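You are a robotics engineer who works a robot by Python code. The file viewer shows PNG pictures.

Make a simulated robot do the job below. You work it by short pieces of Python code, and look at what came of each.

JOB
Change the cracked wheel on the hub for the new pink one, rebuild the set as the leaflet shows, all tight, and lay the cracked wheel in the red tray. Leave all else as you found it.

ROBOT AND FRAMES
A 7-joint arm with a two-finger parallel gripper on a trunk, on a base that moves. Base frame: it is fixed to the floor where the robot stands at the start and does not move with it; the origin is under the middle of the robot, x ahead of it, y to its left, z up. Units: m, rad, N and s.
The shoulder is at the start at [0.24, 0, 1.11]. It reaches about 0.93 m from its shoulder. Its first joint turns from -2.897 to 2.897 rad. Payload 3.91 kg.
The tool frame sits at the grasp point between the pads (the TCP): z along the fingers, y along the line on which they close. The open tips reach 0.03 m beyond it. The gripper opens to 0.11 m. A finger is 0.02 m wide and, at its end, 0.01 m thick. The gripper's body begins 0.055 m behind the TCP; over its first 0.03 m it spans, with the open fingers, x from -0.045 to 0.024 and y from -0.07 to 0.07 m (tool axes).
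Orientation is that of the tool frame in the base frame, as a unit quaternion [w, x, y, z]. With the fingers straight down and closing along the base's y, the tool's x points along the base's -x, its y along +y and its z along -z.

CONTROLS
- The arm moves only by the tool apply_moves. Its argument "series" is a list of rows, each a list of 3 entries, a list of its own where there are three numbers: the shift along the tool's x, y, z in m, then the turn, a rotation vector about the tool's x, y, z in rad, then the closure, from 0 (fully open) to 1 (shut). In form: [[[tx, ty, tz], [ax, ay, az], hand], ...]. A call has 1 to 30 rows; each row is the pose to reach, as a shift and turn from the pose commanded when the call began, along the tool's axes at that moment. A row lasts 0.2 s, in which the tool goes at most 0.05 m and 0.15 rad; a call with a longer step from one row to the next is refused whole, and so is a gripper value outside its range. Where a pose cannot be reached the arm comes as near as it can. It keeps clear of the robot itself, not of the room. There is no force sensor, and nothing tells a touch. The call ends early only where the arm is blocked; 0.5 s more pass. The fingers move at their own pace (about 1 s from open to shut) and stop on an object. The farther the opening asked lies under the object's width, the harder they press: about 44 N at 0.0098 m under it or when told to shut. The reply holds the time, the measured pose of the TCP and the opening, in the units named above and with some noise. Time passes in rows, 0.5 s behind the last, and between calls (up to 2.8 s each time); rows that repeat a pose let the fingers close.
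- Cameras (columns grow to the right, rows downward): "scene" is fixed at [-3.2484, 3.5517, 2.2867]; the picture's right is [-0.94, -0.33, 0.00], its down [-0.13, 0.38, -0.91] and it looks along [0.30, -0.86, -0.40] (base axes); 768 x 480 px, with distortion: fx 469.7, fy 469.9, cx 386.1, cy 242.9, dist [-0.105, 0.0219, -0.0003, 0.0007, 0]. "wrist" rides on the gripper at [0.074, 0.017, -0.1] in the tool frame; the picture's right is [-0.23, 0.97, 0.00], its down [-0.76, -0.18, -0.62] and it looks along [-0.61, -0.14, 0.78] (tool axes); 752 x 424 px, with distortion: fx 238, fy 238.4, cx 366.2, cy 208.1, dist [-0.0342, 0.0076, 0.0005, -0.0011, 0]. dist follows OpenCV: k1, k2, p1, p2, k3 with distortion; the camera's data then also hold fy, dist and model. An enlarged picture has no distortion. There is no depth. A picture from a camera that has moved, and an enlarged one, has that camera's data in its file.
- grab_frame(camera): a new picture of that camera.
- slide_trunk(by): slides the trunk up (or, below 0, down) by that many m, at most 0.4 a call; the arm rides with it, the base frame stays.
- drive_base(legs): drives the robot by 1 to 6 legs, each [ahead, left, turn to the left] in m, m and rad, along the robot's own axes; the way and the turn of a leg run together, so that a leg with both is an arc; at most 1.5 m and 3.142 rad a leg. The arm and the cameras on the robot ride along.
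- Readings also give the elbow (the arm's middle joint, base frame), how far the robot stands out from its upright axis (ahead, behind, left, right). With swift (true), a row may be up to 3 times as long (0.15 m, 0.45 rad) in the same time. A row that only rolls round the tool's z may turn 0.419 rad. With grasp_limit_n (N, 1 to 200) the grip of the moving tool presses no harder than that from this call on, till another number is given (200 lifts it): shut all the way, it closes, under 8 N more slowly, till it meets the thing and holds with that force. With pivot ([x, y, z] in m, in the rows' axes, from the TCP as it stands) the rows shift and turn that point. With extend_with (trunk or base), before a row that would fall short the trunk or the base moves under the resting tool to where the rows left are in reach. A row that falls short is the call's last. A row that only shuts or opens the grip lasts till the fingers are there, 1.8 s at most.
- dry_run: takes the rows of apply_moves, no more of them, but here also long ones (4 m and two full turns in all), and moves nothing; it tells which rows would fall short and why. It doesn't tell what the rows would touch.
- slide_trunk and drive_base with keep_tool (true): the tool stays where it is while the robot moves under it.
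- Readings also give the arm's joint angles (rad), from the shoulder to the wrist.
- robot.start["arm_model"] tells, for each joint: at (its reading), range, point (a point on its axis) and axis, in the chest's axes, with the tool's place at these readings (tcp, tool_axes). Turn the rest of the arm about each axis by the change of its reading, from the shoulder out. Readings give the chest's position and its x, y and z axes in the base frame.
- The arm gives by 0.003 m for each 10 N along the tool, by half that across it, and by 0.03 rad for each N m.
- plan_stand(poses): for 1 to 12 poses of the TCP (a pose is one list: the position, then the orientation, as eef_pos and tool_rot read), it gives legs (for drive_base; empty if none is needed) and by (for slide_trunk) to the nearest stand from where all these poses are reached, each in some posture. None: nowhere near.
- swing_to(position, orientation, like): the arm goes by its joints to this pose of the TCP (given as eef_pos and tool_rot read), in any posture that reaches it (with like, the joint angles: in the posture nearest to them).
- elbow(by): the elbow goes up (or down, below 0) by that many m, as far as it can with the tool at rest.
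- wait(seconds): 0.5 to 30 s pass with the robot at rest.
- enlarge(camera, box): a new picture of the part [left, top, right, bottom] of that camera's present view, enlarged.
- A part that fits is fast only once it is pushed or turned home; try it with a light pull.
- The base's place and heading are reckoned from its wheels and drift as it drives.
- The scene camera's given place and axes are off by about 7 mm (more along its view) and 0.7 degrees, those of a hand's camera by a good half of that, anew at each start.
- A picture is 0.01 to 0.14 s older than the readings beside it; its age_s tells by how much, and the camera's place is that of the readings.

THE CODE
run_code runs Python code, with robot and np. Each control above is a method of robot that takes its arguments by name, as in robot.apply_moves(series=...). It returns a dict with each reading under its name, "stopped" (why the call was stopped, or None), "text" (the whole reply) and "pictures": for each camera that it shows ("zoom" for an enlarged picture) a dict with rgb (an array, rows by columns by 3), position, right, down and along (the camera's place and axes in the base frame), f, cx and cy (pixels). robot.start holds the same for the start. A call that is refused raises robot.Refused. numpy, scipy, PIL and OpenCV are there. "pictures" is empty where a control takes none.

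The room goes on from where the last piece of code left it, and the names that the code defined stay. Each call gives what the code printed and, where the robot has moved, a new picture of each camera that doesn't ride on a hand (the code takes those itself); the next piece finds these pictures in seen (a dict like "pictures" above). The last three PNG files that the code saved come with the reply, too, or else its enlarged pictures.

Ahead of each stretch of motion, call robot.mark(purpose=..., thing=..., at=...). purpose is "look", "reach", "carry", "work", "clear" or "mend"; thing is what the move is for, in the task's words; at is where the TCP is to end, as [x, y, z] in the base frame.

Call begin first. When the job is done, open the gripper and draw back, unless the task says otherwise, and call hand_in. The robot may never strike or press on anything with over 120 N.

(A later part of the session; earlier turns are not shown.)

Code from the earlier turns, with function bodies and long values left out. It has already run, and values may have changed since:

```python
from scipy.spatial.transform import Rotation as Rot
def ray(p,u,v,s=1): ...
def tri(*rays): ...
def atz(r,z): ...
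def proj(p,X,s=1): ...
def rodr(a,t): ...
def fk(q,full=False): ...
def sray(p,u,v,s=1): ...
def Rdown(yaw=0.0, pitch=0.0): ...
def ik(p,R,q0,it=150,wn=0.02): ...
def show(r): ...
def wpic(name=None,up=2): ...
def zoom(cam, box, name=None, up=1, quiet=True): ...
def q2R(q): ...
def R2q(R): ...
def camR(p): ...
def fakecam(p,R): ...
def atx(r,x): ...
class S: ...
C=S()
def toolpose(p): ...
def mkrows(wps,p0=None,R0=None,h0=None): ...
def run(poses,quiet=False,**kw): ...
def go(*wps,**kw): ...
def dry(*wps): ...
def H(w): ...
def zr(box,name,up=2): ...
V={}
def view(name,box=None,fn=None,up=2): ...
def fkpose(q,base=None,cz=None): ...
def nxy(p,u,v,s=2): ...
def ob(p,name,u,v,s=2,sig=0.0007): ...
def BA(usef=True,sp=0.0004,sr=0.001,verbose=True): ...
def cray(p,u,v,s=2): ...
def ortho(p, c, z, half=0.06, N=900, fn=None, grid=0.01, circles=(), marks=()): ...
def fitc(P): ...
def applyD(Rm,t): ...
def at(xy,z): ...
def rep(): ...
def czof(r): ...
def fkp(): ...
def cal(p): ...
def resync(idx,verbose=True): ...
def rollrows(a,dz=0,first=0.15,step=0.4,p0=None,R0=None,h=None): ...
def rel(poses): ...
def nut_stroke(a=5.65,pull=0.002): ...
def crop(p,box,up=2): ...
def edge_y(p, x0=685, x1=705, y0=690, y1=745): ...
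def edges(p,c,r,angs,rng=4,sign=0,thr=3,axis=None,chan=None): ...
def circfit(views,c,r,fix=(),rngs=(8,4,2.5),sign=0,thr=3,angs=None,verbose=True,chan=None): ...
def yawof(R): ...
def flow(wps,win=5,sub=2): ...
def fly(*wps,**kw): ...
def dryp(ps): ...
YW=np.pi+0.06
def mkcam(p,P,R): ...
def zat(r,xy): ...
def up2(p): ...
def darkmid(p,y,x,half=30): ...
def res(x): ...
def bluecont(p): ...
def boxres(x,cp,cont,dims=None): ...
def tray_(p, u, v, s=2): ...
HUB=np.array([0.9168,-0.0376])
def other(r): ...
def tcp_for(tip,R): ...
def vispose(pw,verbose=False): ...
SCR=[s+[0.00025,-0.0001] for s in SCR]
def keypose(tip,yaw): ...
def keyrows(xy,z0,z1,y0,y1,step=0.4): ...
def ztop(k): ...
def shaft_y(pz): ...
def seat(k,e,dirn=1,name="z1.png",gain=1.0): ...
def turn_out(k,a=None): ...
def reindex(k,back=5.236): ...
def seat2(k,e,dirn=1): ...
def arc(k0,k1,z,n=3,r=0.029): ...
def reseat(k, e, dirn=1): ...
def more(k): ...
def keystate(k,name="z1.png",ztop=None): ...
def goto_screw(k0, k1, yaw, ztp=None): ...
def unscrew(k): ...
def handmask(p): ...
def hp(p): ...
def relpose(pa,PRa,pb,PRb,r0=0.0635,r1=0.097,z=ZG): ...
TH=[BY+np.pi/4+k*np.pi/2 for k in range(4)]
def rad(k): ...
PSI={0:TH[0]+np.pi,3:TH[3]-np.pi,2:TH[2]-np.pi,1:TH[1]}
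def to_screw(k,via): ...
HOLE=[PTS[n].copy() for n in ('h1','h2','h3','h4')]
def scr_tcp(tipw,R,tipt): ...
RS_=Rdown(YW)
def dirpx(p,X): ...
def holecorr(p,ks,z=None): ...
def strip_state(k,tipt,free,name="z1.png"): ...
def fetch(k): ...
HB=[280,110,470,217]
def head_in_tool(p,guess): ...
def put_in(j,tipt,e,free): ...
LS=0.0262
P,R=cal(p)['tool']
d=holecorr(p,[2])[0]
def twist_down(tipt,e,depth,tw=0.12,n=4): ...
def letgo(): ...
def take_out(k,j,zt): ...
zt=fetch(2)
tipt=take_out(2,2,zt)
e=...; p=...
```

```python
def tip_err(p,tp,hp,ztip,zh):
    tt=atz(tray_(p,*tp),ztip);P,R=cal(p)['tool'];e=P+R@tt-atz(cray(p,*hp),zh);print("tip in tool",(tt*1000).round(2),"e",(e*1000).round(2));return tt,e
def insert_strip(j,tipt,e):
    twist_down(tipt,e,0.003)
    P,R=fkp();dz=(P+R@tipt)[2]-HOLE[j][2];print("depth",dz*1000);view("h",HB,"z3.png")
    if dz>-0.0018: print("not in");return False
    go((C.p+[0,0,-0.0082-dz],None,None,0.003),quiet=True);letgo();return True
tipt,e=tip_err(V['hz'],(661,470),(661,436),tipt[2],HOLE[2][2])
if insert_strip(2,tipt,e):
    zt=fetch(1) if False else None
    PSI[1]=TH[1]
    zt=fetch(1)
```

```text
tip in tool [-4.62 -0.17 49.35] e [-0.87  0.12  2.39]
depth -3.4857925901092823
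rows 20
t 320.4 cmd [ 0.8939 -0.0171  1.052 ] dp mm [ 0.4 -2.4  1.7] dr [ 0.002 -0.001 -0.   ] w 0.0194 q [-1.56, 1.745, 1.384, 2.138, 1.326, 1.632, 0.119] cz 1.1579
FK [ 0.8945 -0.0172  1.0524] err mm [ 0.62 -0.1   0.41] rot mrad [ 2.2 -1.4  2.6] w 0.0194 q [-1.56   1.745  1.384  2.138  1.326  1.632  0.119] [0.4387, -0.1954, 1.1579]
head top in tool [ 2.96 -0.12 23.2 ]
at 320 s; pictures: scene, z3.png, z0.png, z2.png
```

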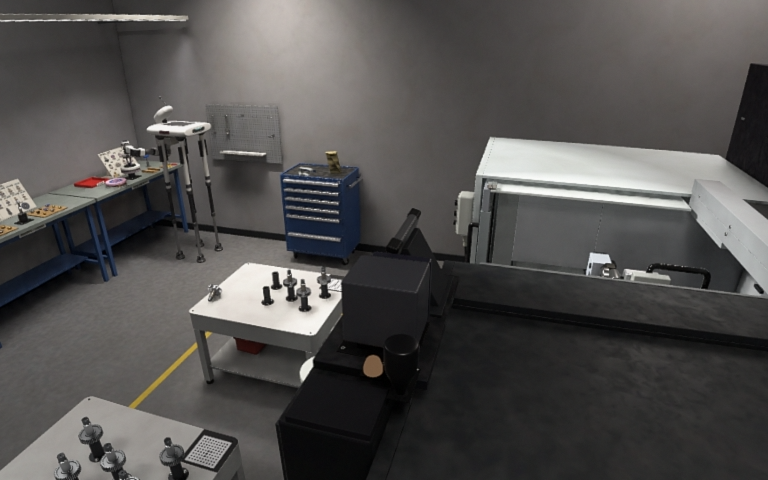

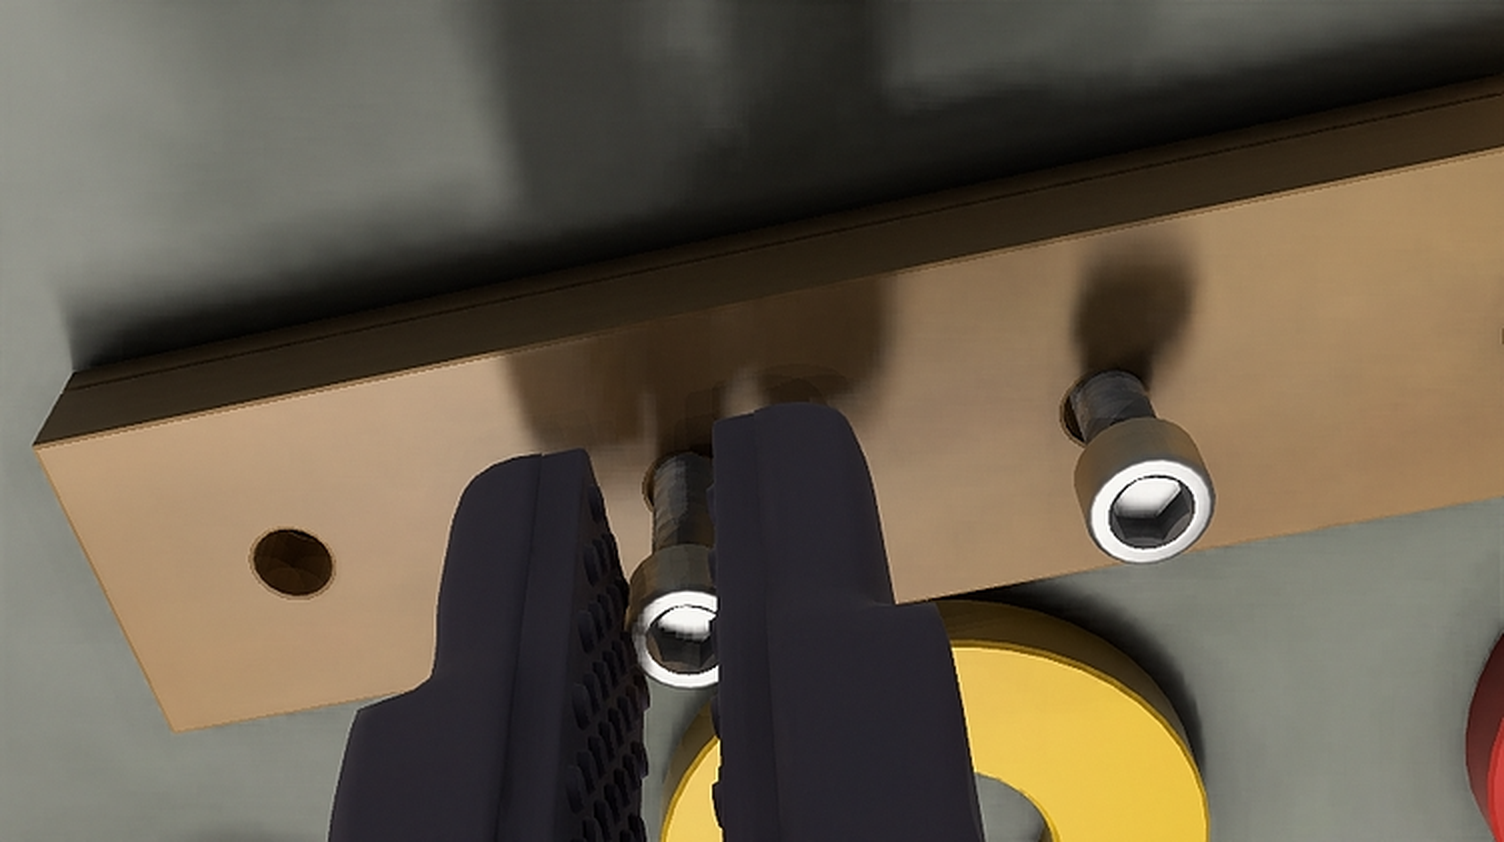

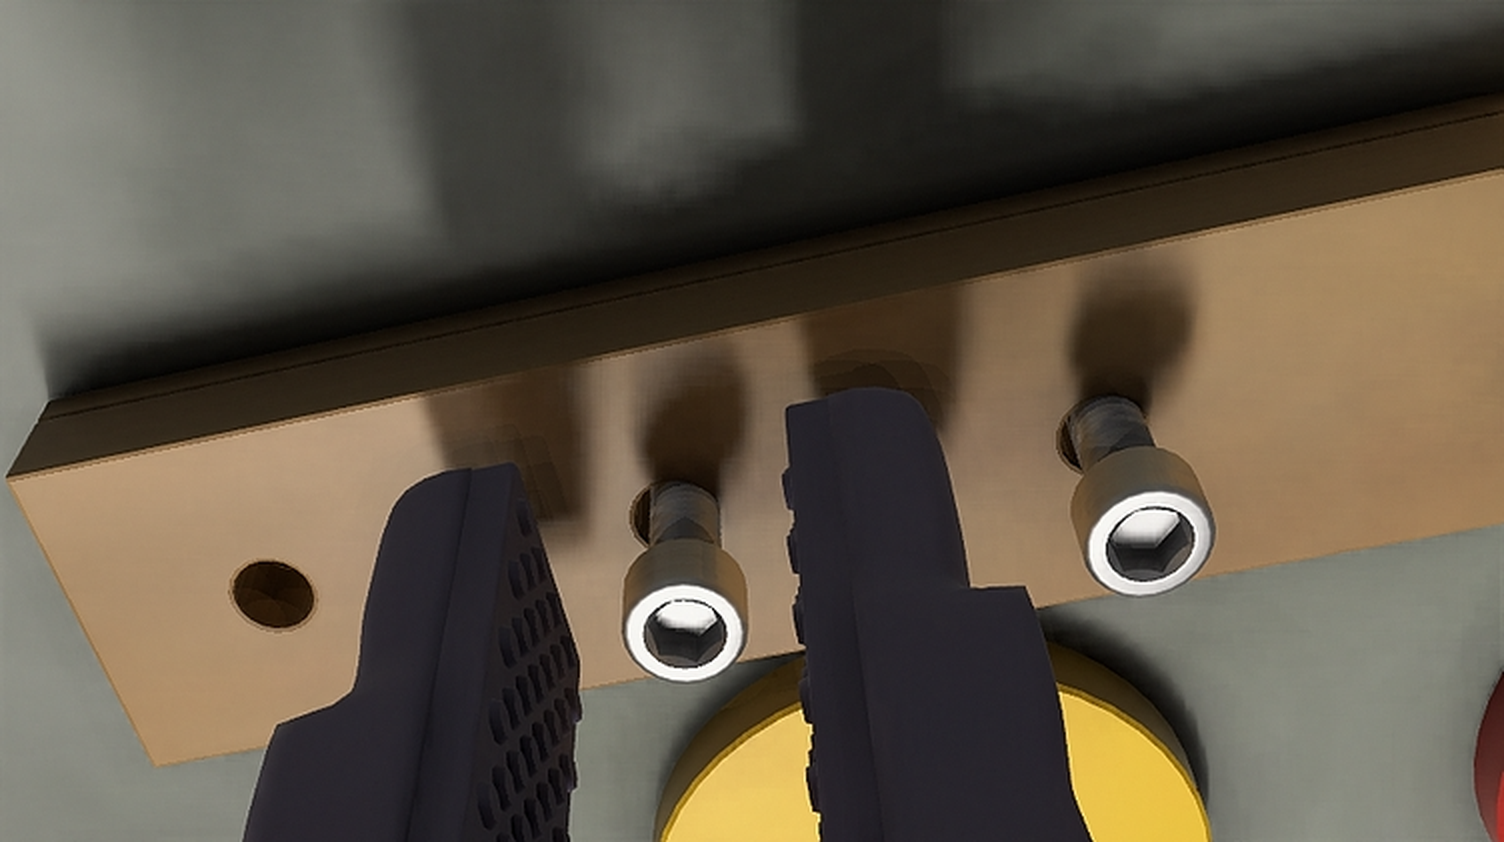

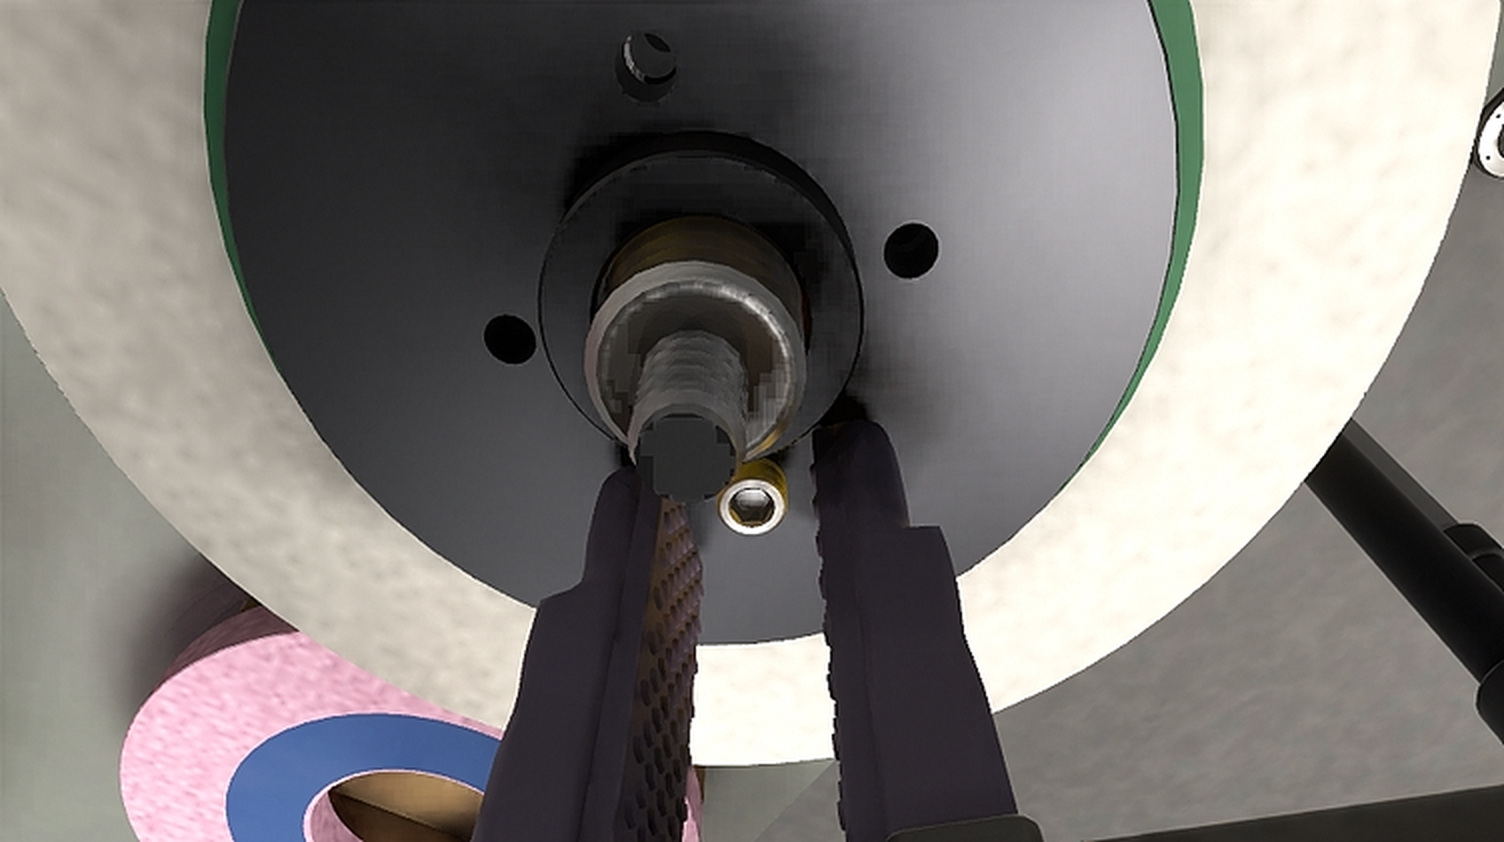

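```python
V['fl_holes']=V['g1'];pf=V['g1'];P,R,d=vispose(pf);c=mkcam(pf,P,R)
for k in (0,2,3):
    x=circfit([c],at(SCR[k],1.0198),0.0033,fix='z',rngs=(8,4,2),sign=1,thr=2);print(k,(x[:2]-SCR[k])*1000)
view("fl_z",[290,60,415,130],"z3.png")
go((C.p+C.R@[-0.0009,0,0],None,None,0.01),quiet=True);zt[0]+=0.0009
tipt=take_out(1,3,zt)
if tipt is not None: e=strip_state(3,tipt,[3],None);p=view("hz",[312,130,437,200],"z1.png")
```

```text
circle [ 0.9347 -0.0176  1.0198  0.0034] n 120 inl 120 med 0.024
0 [-0.2393 -0.0724]
circle [ 0.8989 -0.0579  1.0198  0.0034] n 120 inl 120 med 0.019
2 [-0.2711  0.0338]
circle [ 0.9369 -0.0557  1.0198  0.0035] n 101 inl 101 med 0.033
3 [-0.319  -0.0493]
FK [ 0.8934 -0.0167  1.0582] err mm [ 0.17 -0.26  0.19] rot mrad [3.7 0.4 1.6] w 0.0087 q [-1.562  1.752  1.372  2.135  1.314  1.641  0.122] [0.4387, -0.1954, 1.158]
head [ 3.75 -0.14 23.2 ]
rows 23
t 327.1 cmd [ 0.8978 -0.4658  0.9453] dp mm [-0.  -2.4 -0.6] dr [0.004 0.002 0.002] w 0.0087 q [-0.33, 1.796, 1.735, 1.997, 1.428, 1.335, -1.693] cz 1.1552
FK [ 0.8978 -0.466   0.9444] err mm [-0.05 -0.17 -0.96] rot mrad [ 4.   0.6 -0.1] w 0.0087 q [-0.33   1.796  1.735  1.997  1.428  1.335 -1.693] [0.4389, -0.1962, 1.1552]
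holes corr [[-0.19, -0.11]] tip-hole [ 0.23 -0.78  2.04] w 0.0087
at 327 s; pictures: scene, z3.png, z1.png
```

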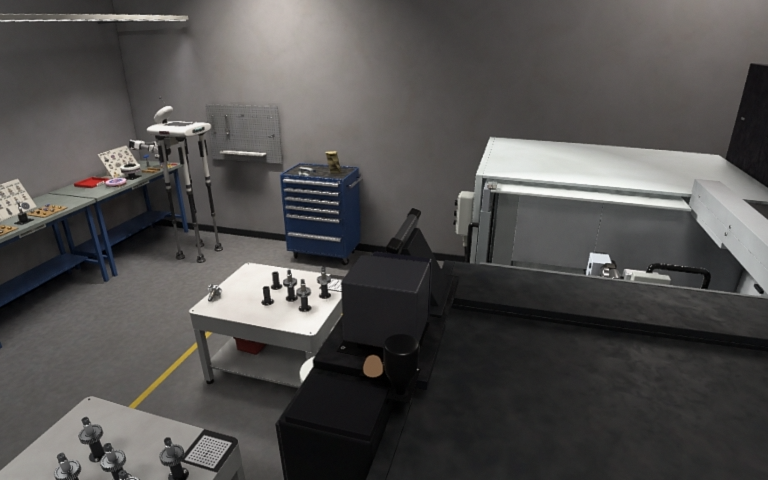

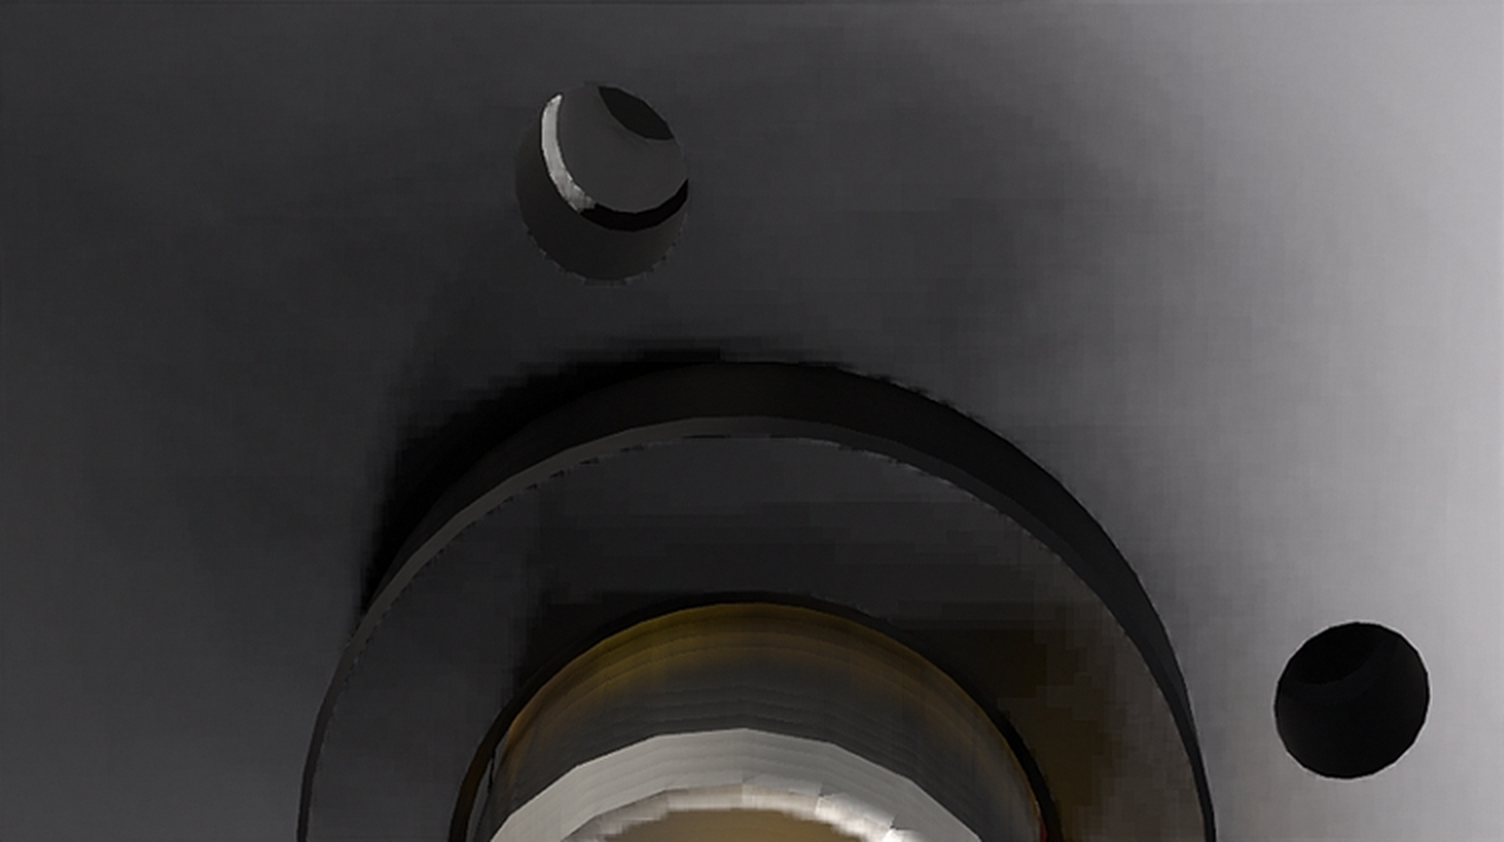

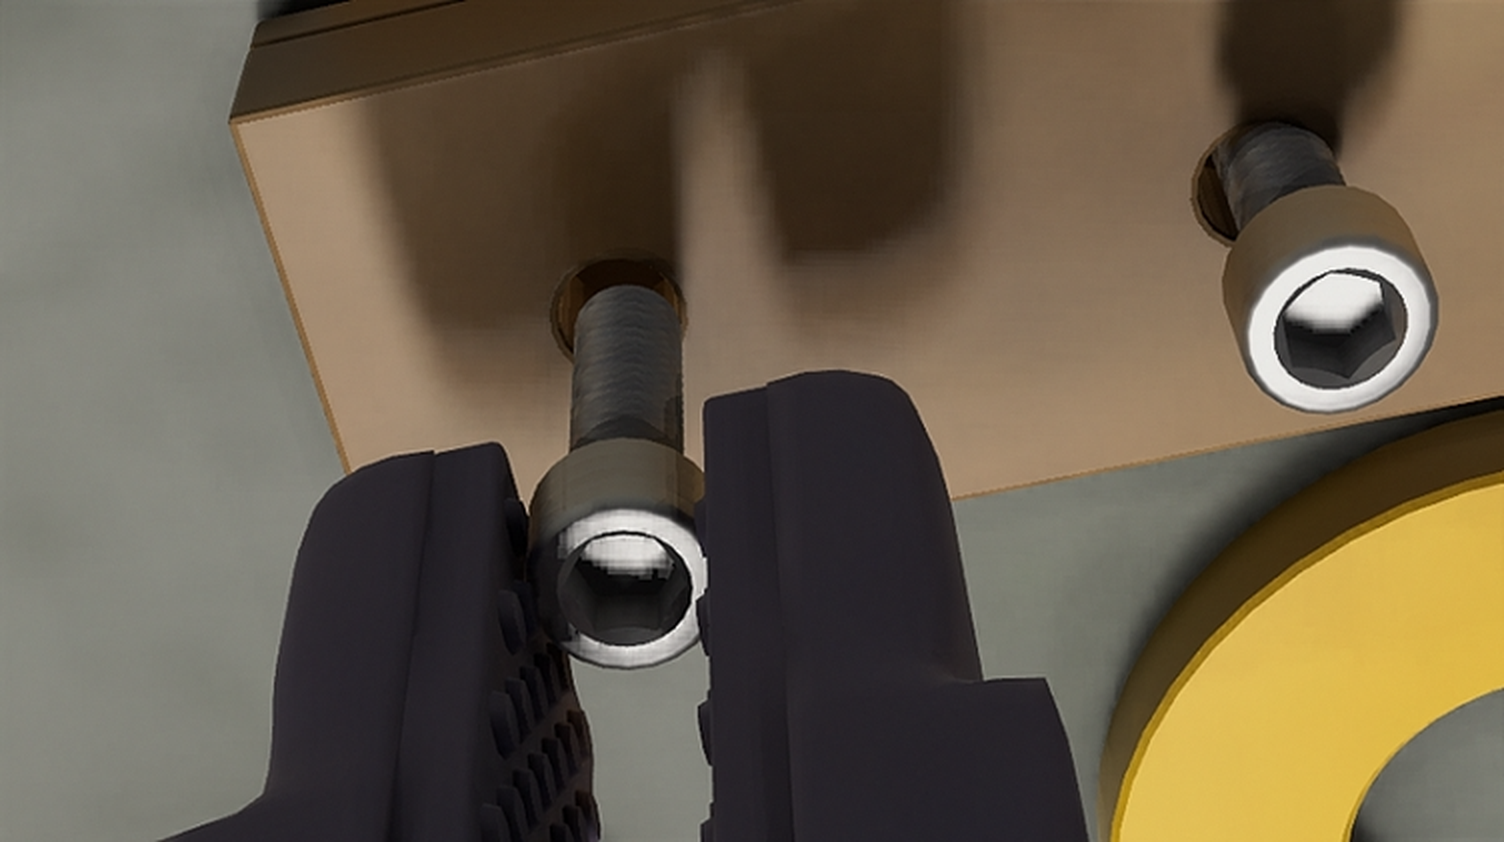

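```python
tipt,e=tip_err(V['hz'],(628,333),(619,316),tipt[2],HOLE[3][2])
if insert_strip(3,tipt,e):
    robot.mark(purpose="reach",thing="flange",at=[0.9168,-0.0376,1.0512])
    fly((C.p+[0,0,0.04],None,None,0.03),((0.91,-0.28,1.11),None,H(0.052),0.045),(at(HUB,1.112),None,None,0.045),(at(HUB,1.063),None,None,0.02),(at(HUB,1.0512),None,None,0.007));rep()
    p=view("f1",[260,60,470,260],"z2.png");P,R,d=vispose(p);print("hub in tool",(R.T@(at(HUB,1.0198)-P))*1000)
```

```text
tip in tool [ 4.11 -0.08 49.4 ] e [-0.12 -0.51  2.04]
depth -2.4026893074561295
rows 19
t 334.5 cmd [ 0.9168 -0.0376  1.0512] dp mm [-0.5 -1.3  1.5] dr [ 0.002 -0.002 -0.002] w 0.0524 q [-1.466, 1.73, 1.384, 2.098, 1.34, 1.651, -0.716] cz 1.1569
FK [ 0.9168 -0.0378  1.0519] err mm [ 0.01 -0.22  0.69] rot mrad [ 1.9  0.4 -2. ] w 0.0524 q [-1.466  1.73   1.384  2.098  1.34   1.651 -0.716] [0.4398, -0.1959, 1.1569]
hub in tool [-0.6471 -0.4363 32.1328]
at 335 s; pictures: scene, z3.png, z0.png, z2.png
```

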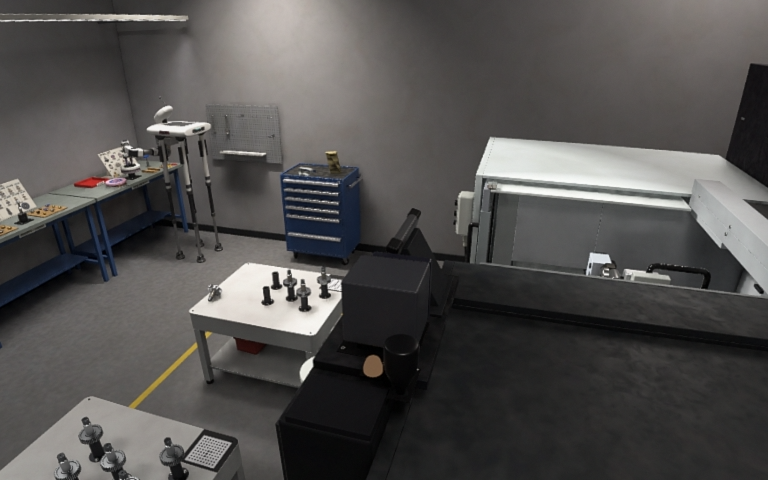

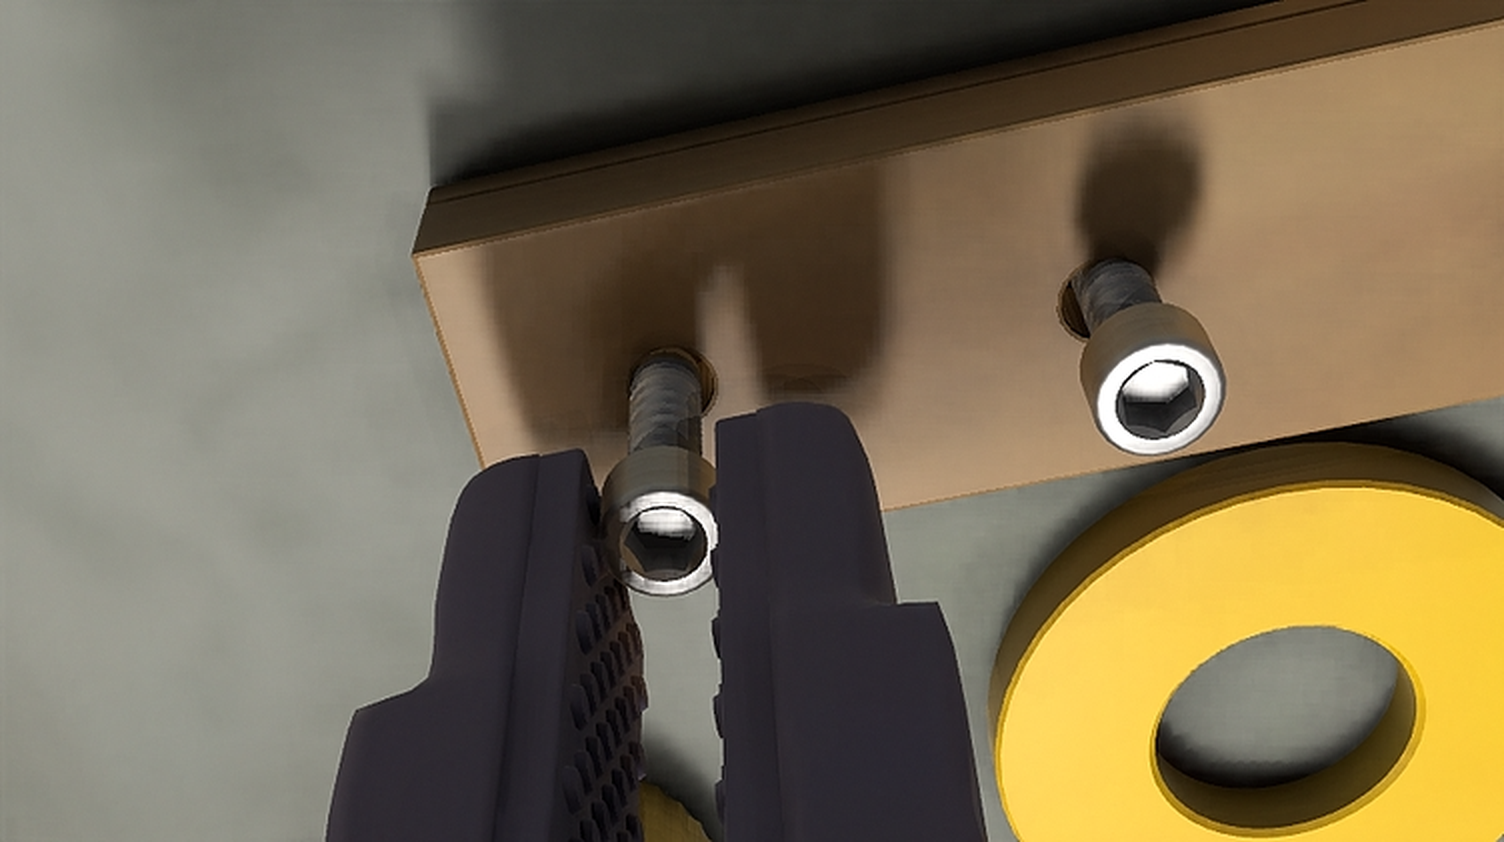

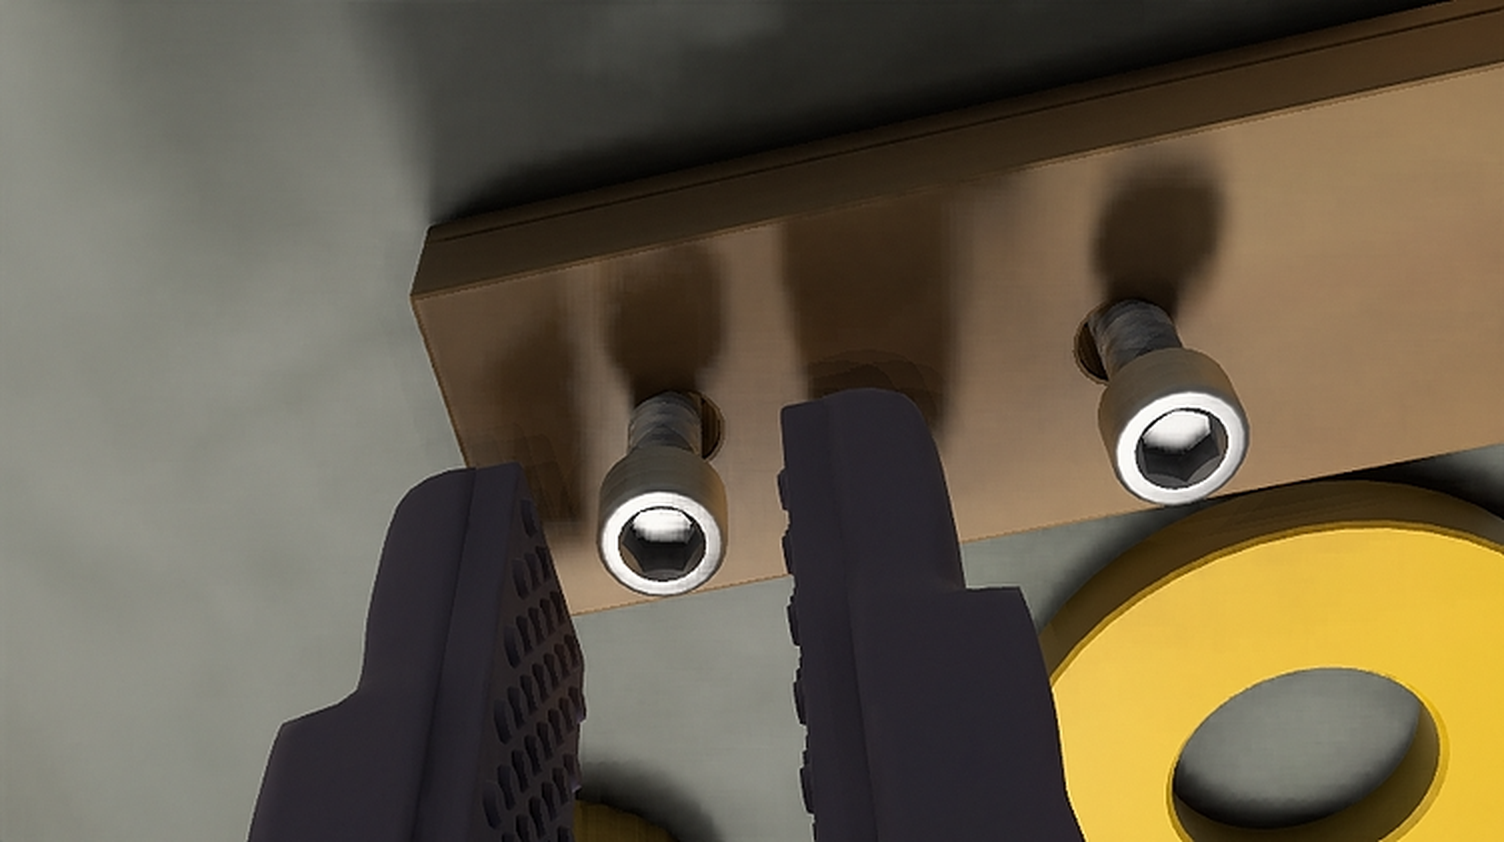

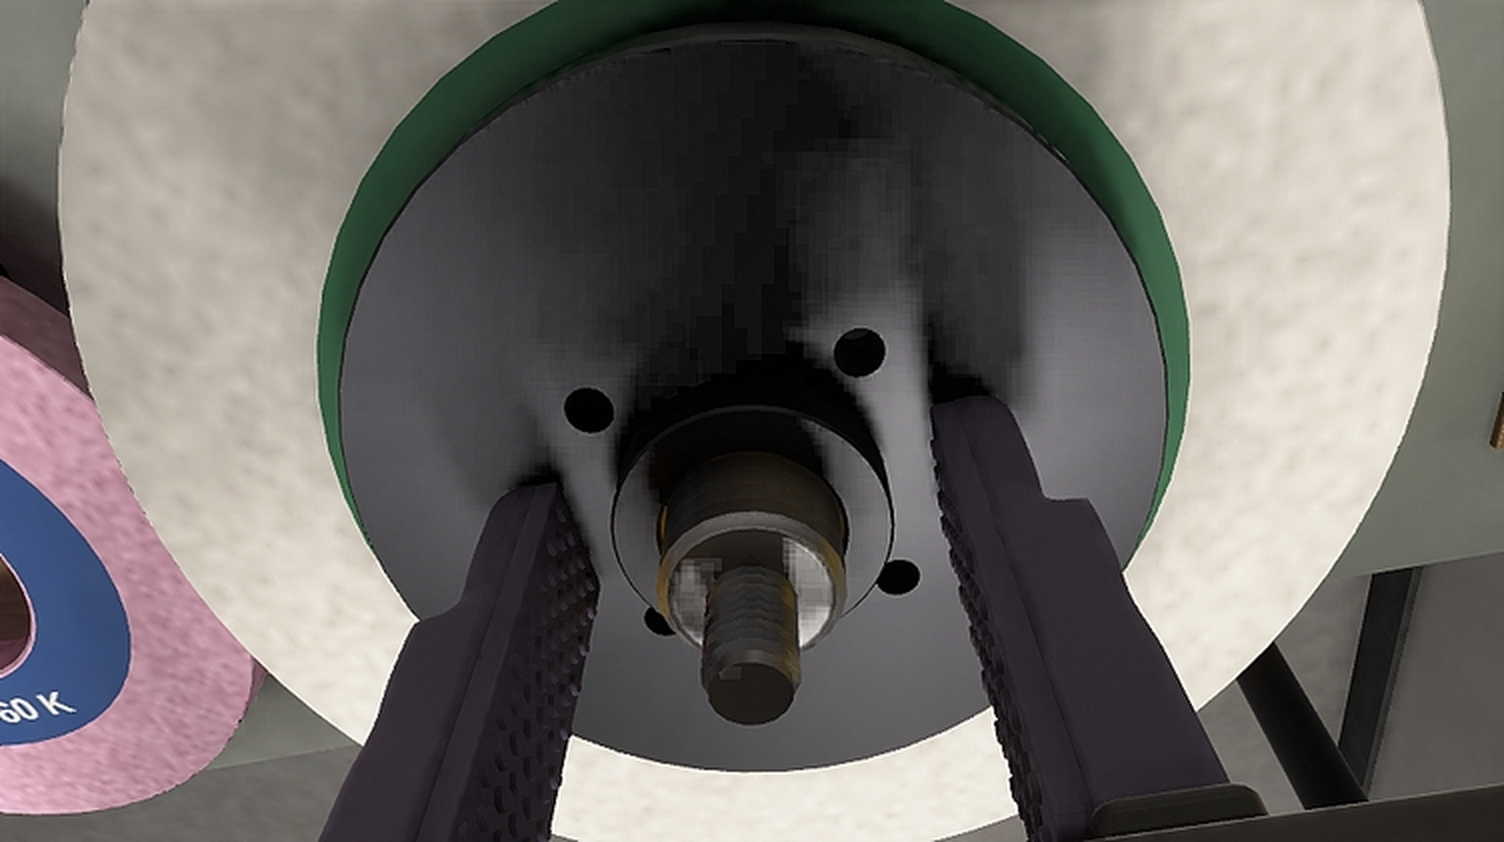

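```python
FL=S()
go((C.p+C.R@[-0.0005,-0.0004,0.0005],None,1.0,0.01));rep();FL.hub=(C.p.copy(),C.R.copy(),fkp());view("f2",[260,60,470,260])
robot.mark(purpose="carry",thing="flange",at=[1.005,-0.585,0.921])
fly((C.p+[0,0,0.012],None,None,0.005));rep();view("f3",[260,60,470,260],"z1.png")
```

```text
t 335.1 cmd [ 0.9163 -0.0372  1.0507] dp mm [ 0.  -1.5  2.1] dr [ 0.002 -0.002 -0.002] w 0.0394 q [-1.466, 1.73, 1.384, 2.096, 1.34, 1.651, -0.714] cz 1.157
FK [ 0.9172 -0.0373  1.0521] err mm [ 0.95 -0.07  1.45] rot mrad [ 1.5  0.2 -2.1] w 0.0394 q [-1.466  1.73   1.384  2.096  1.34   1.651 -0.714] [0.4398, -0.1962, 1.157]
rows 5
t 336.5 cmd [ 0.9163 -0.0372  1.0627] dp mm [ 0.7 -1.  -2.6] dr [ 0.002 -0.002 -0.002] w 0.0394 q [-1.468, 1.74, 1.367, 2.094, 1.323, 1.662, -0.714] cz 1.1571
FK [ 0.9157 -0.0376  1.0604] err mm [-0.62 -0.39 -2.33] rot mrad [ 2.5  1.2 -2.3] w 0.0394 q [-1.468  1.74   1.367  2.094  1.323  1.662 -0.714] [0.4395, -0.1943, 1.1571]
at 336 s; pictures: scene, z1.png
```

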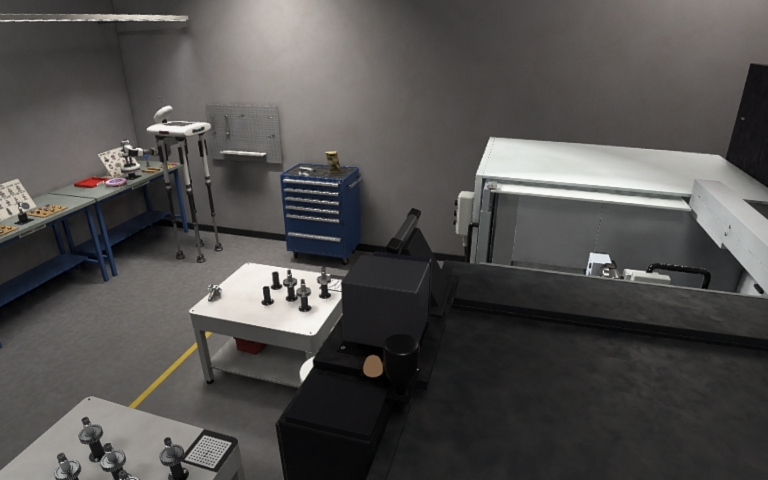

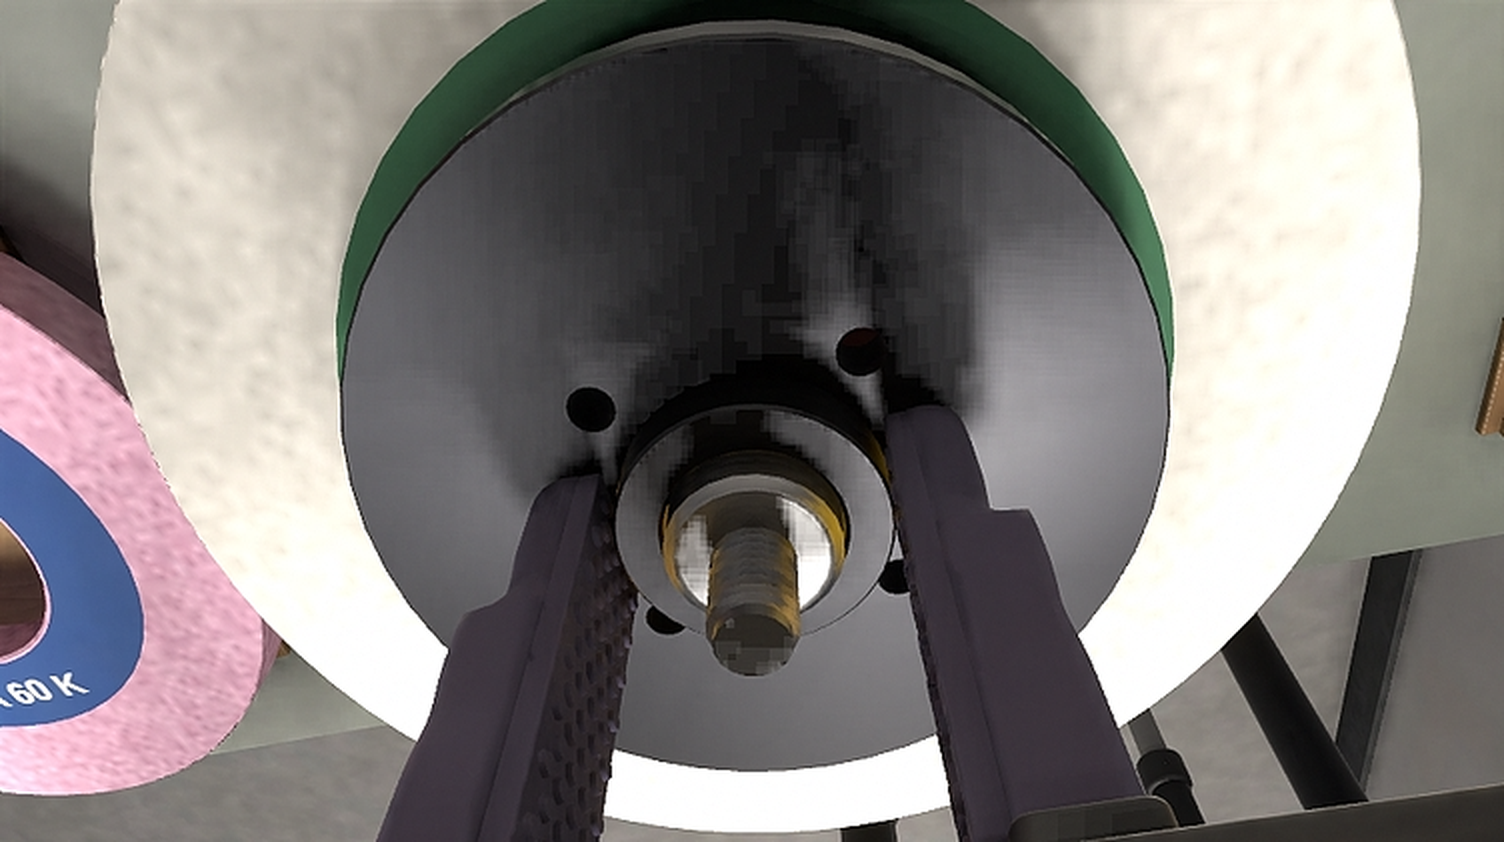

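```python
P_FL=np.array([1.005,-0.585])
fly((at(C.p,1.095),None,None,0.012),(at(C.p,1.13),None,None,0.02),((0.93,-0.16,1.128),None,None,0.035));rep()
view("f4",None,"w.png");view("f4z",[150,110,320,250],"z1.png");view("f4p",[20,130,200,260],"z2.png")
```

```text
rows 11
t 339.0 cmd [ 0.93  -0.16   1.128] dp mm [ 0.  -1.7 -0.6] dr [ 0.004  0.002 -0.004] w 0.0394 q [-1.211, 1.913, 1.271, 2.068, 1.129, 1.66, -0.99] cz 1.1572
FK [ 0.9295 -0.1595  1.1283] err mm [-0.54  0.48  0.34] rot mrad [ 4.8  1.4 -0.1] w 0.0394 q [-1.211  1.913  1.271  2.068  1.129  1.66  -0.99 ] [0.4393, -0.1945, 1.1572]
at 339 s; pictures: scene, w.png, z1.png, z2.png
```

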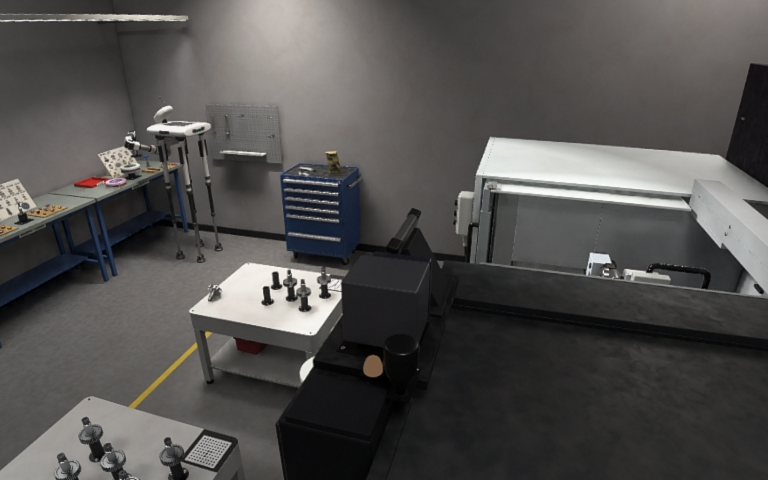

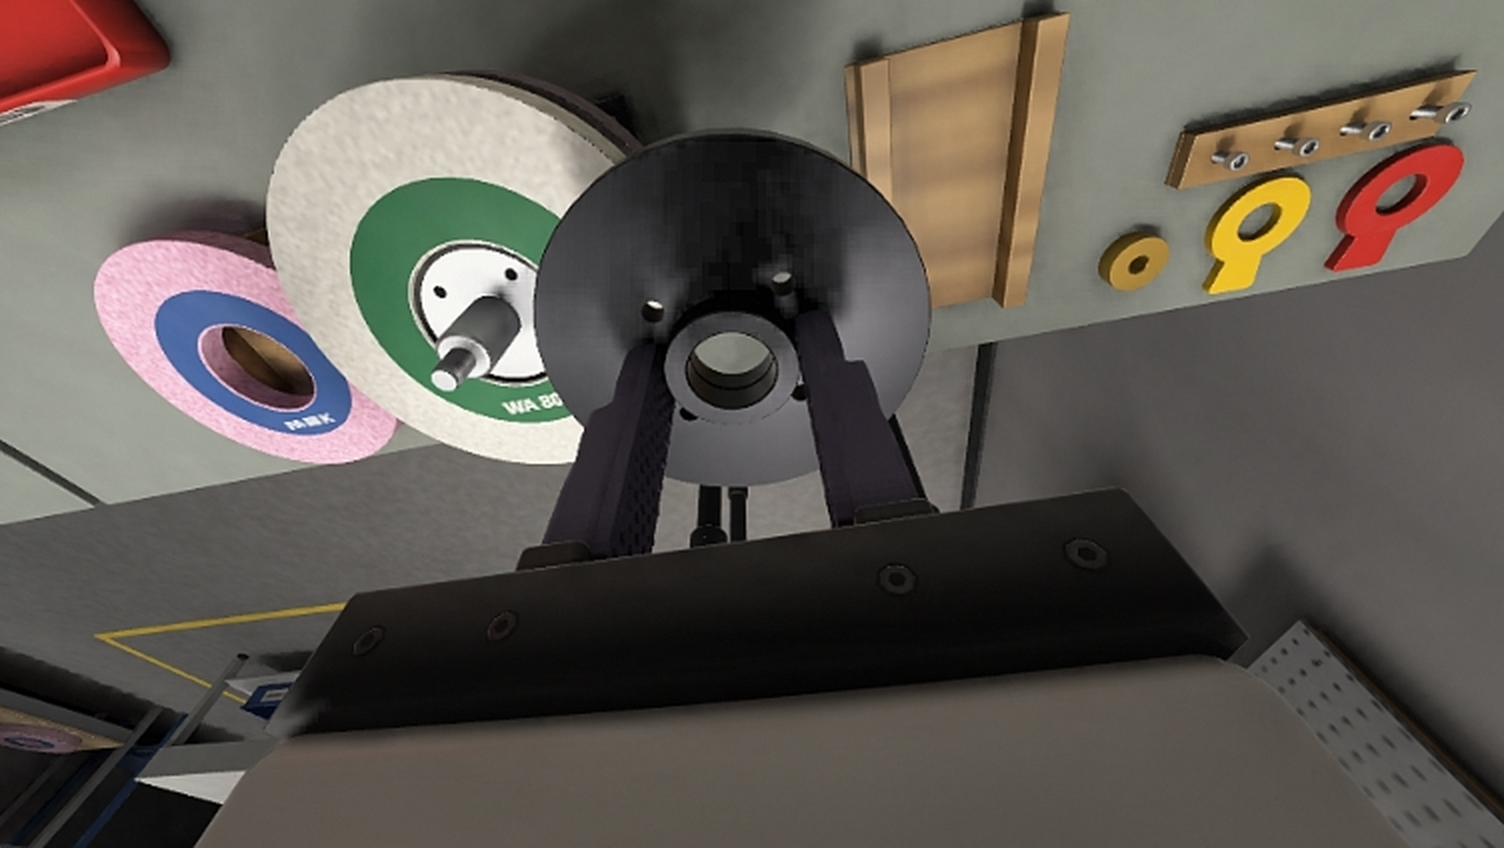

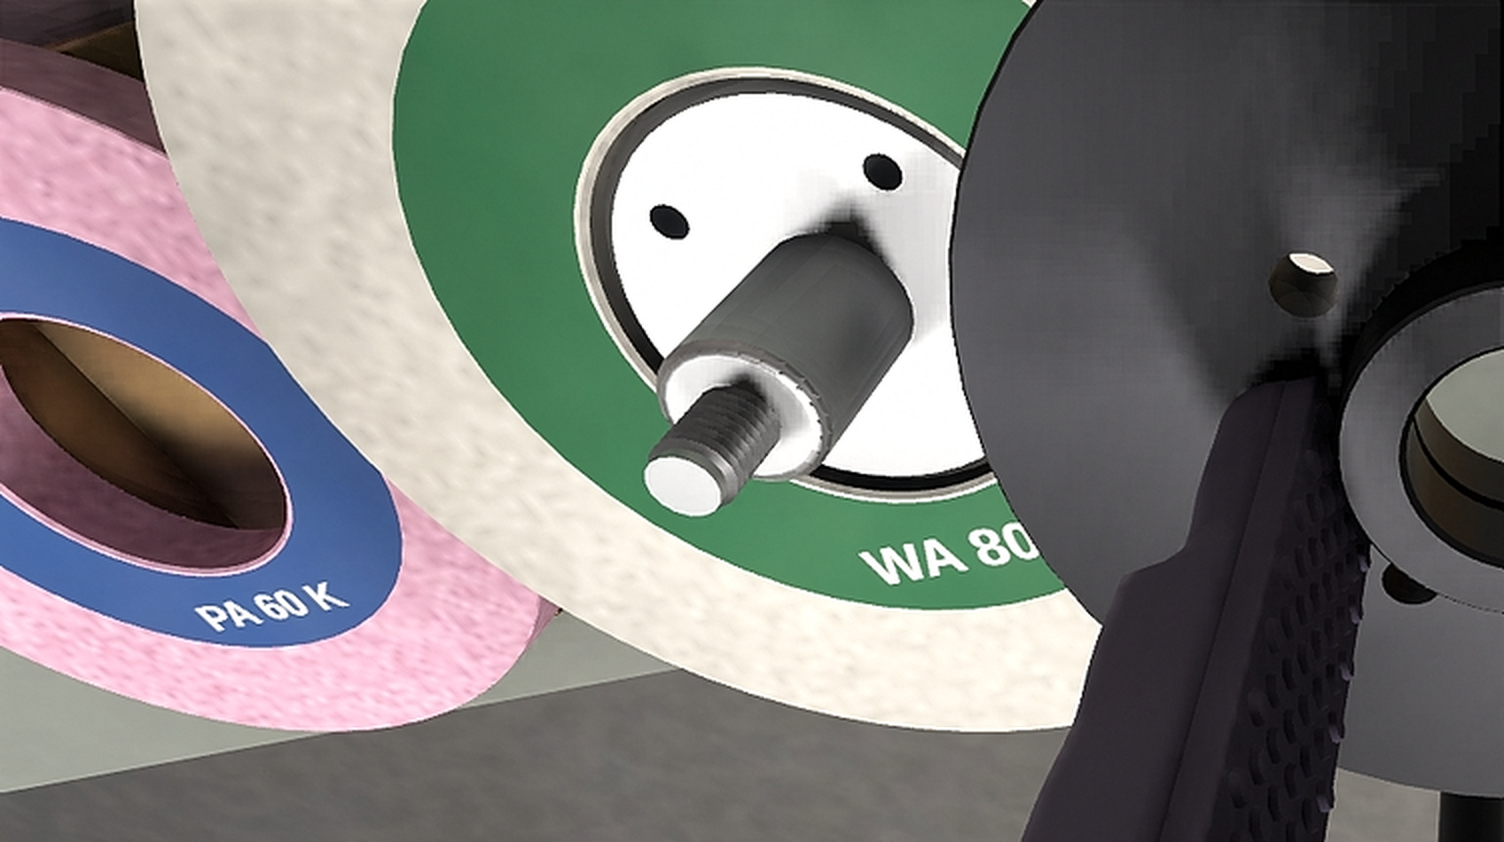

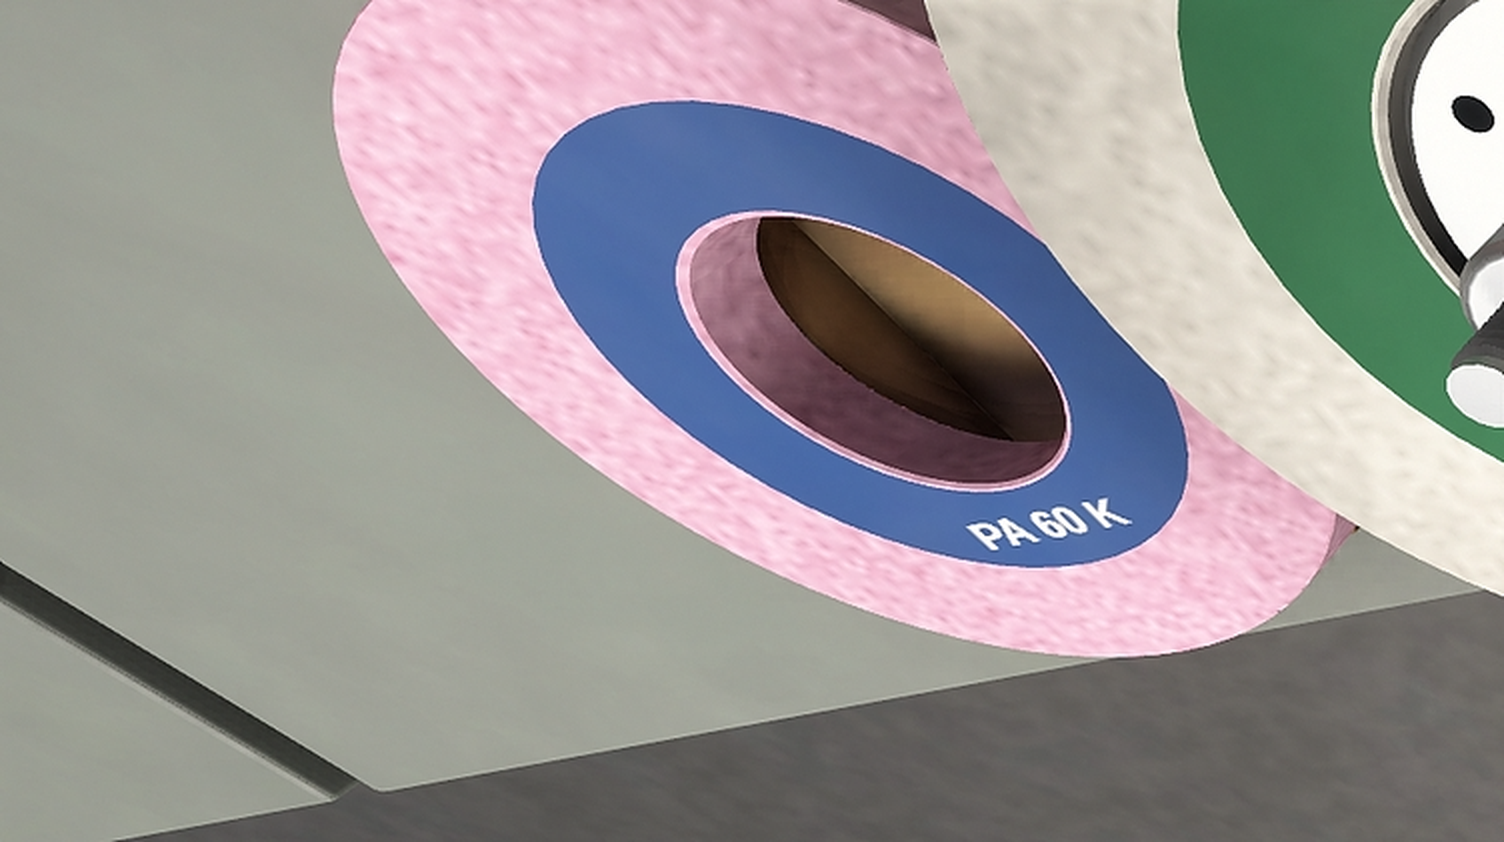

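```python
fly(((0.975,-0.40,1.09),None,None,0.04),(at(P_FL,0.985),None,None,0.04),(at(P_FL,0.932),None,None,0.018),(at(P_FL,0.9205),None,None,0.005));rep()
FL.pick=(C.p.copy(),C.R.copy(),fkp());view("f5",[260,60,470,260],"z1.png")
robot.mark(purpose="clear",thing="flange",at=[1.005,-0.585,0.97])
go((None,None,H(0.056),0.01));rep();view("f6",[260,60,470,260],"z2.png")
```

```text
rows 20
t 343.2 cmd [ 1.005  -0.585   0.9205] dp mm [ 0.5 -1.8  0.4] dr [ 0.004  0.    -0.004] w 0.0394 q [0.042, 1.665, 1.768, 1.34, 1.431, 1.403, -1.421] cz 1.1561
FK [ 1.0048 -0.5859  0.9223] err mm [-0.2  -0.86  1.8 ] rot mrad [ 1.2  1.5 -1.7] w 0.0394 q [ 0.042  1.665  1.768  1.34   1.431  1.403 -1.421] [0.44, -0.1943, 1.1561]
t 344.0 cmd [ 1.005  -0.585   0.9205] dp mm [-0.4 -1.9  0.2] dr [ 0.002  0.    -0.004] w 0.0565 q [0.042, 1.663, 1.77, 1.339, 1.433, 1.401, -1.419] cz 1.1561
FK [ 1.0053 -0.5855  0.9207] err mm [ 0.29 -0.52  0.15] rot mrad [ 1.6  0.9 -2.9] w 0.0565 q [ 0.042  1.663  1.77   1.339  1.433  1.401 -1.419] [0.4396, -0.1941, 1.1561]
at 344 s; pictures: scene, z1.png, z2.png
```

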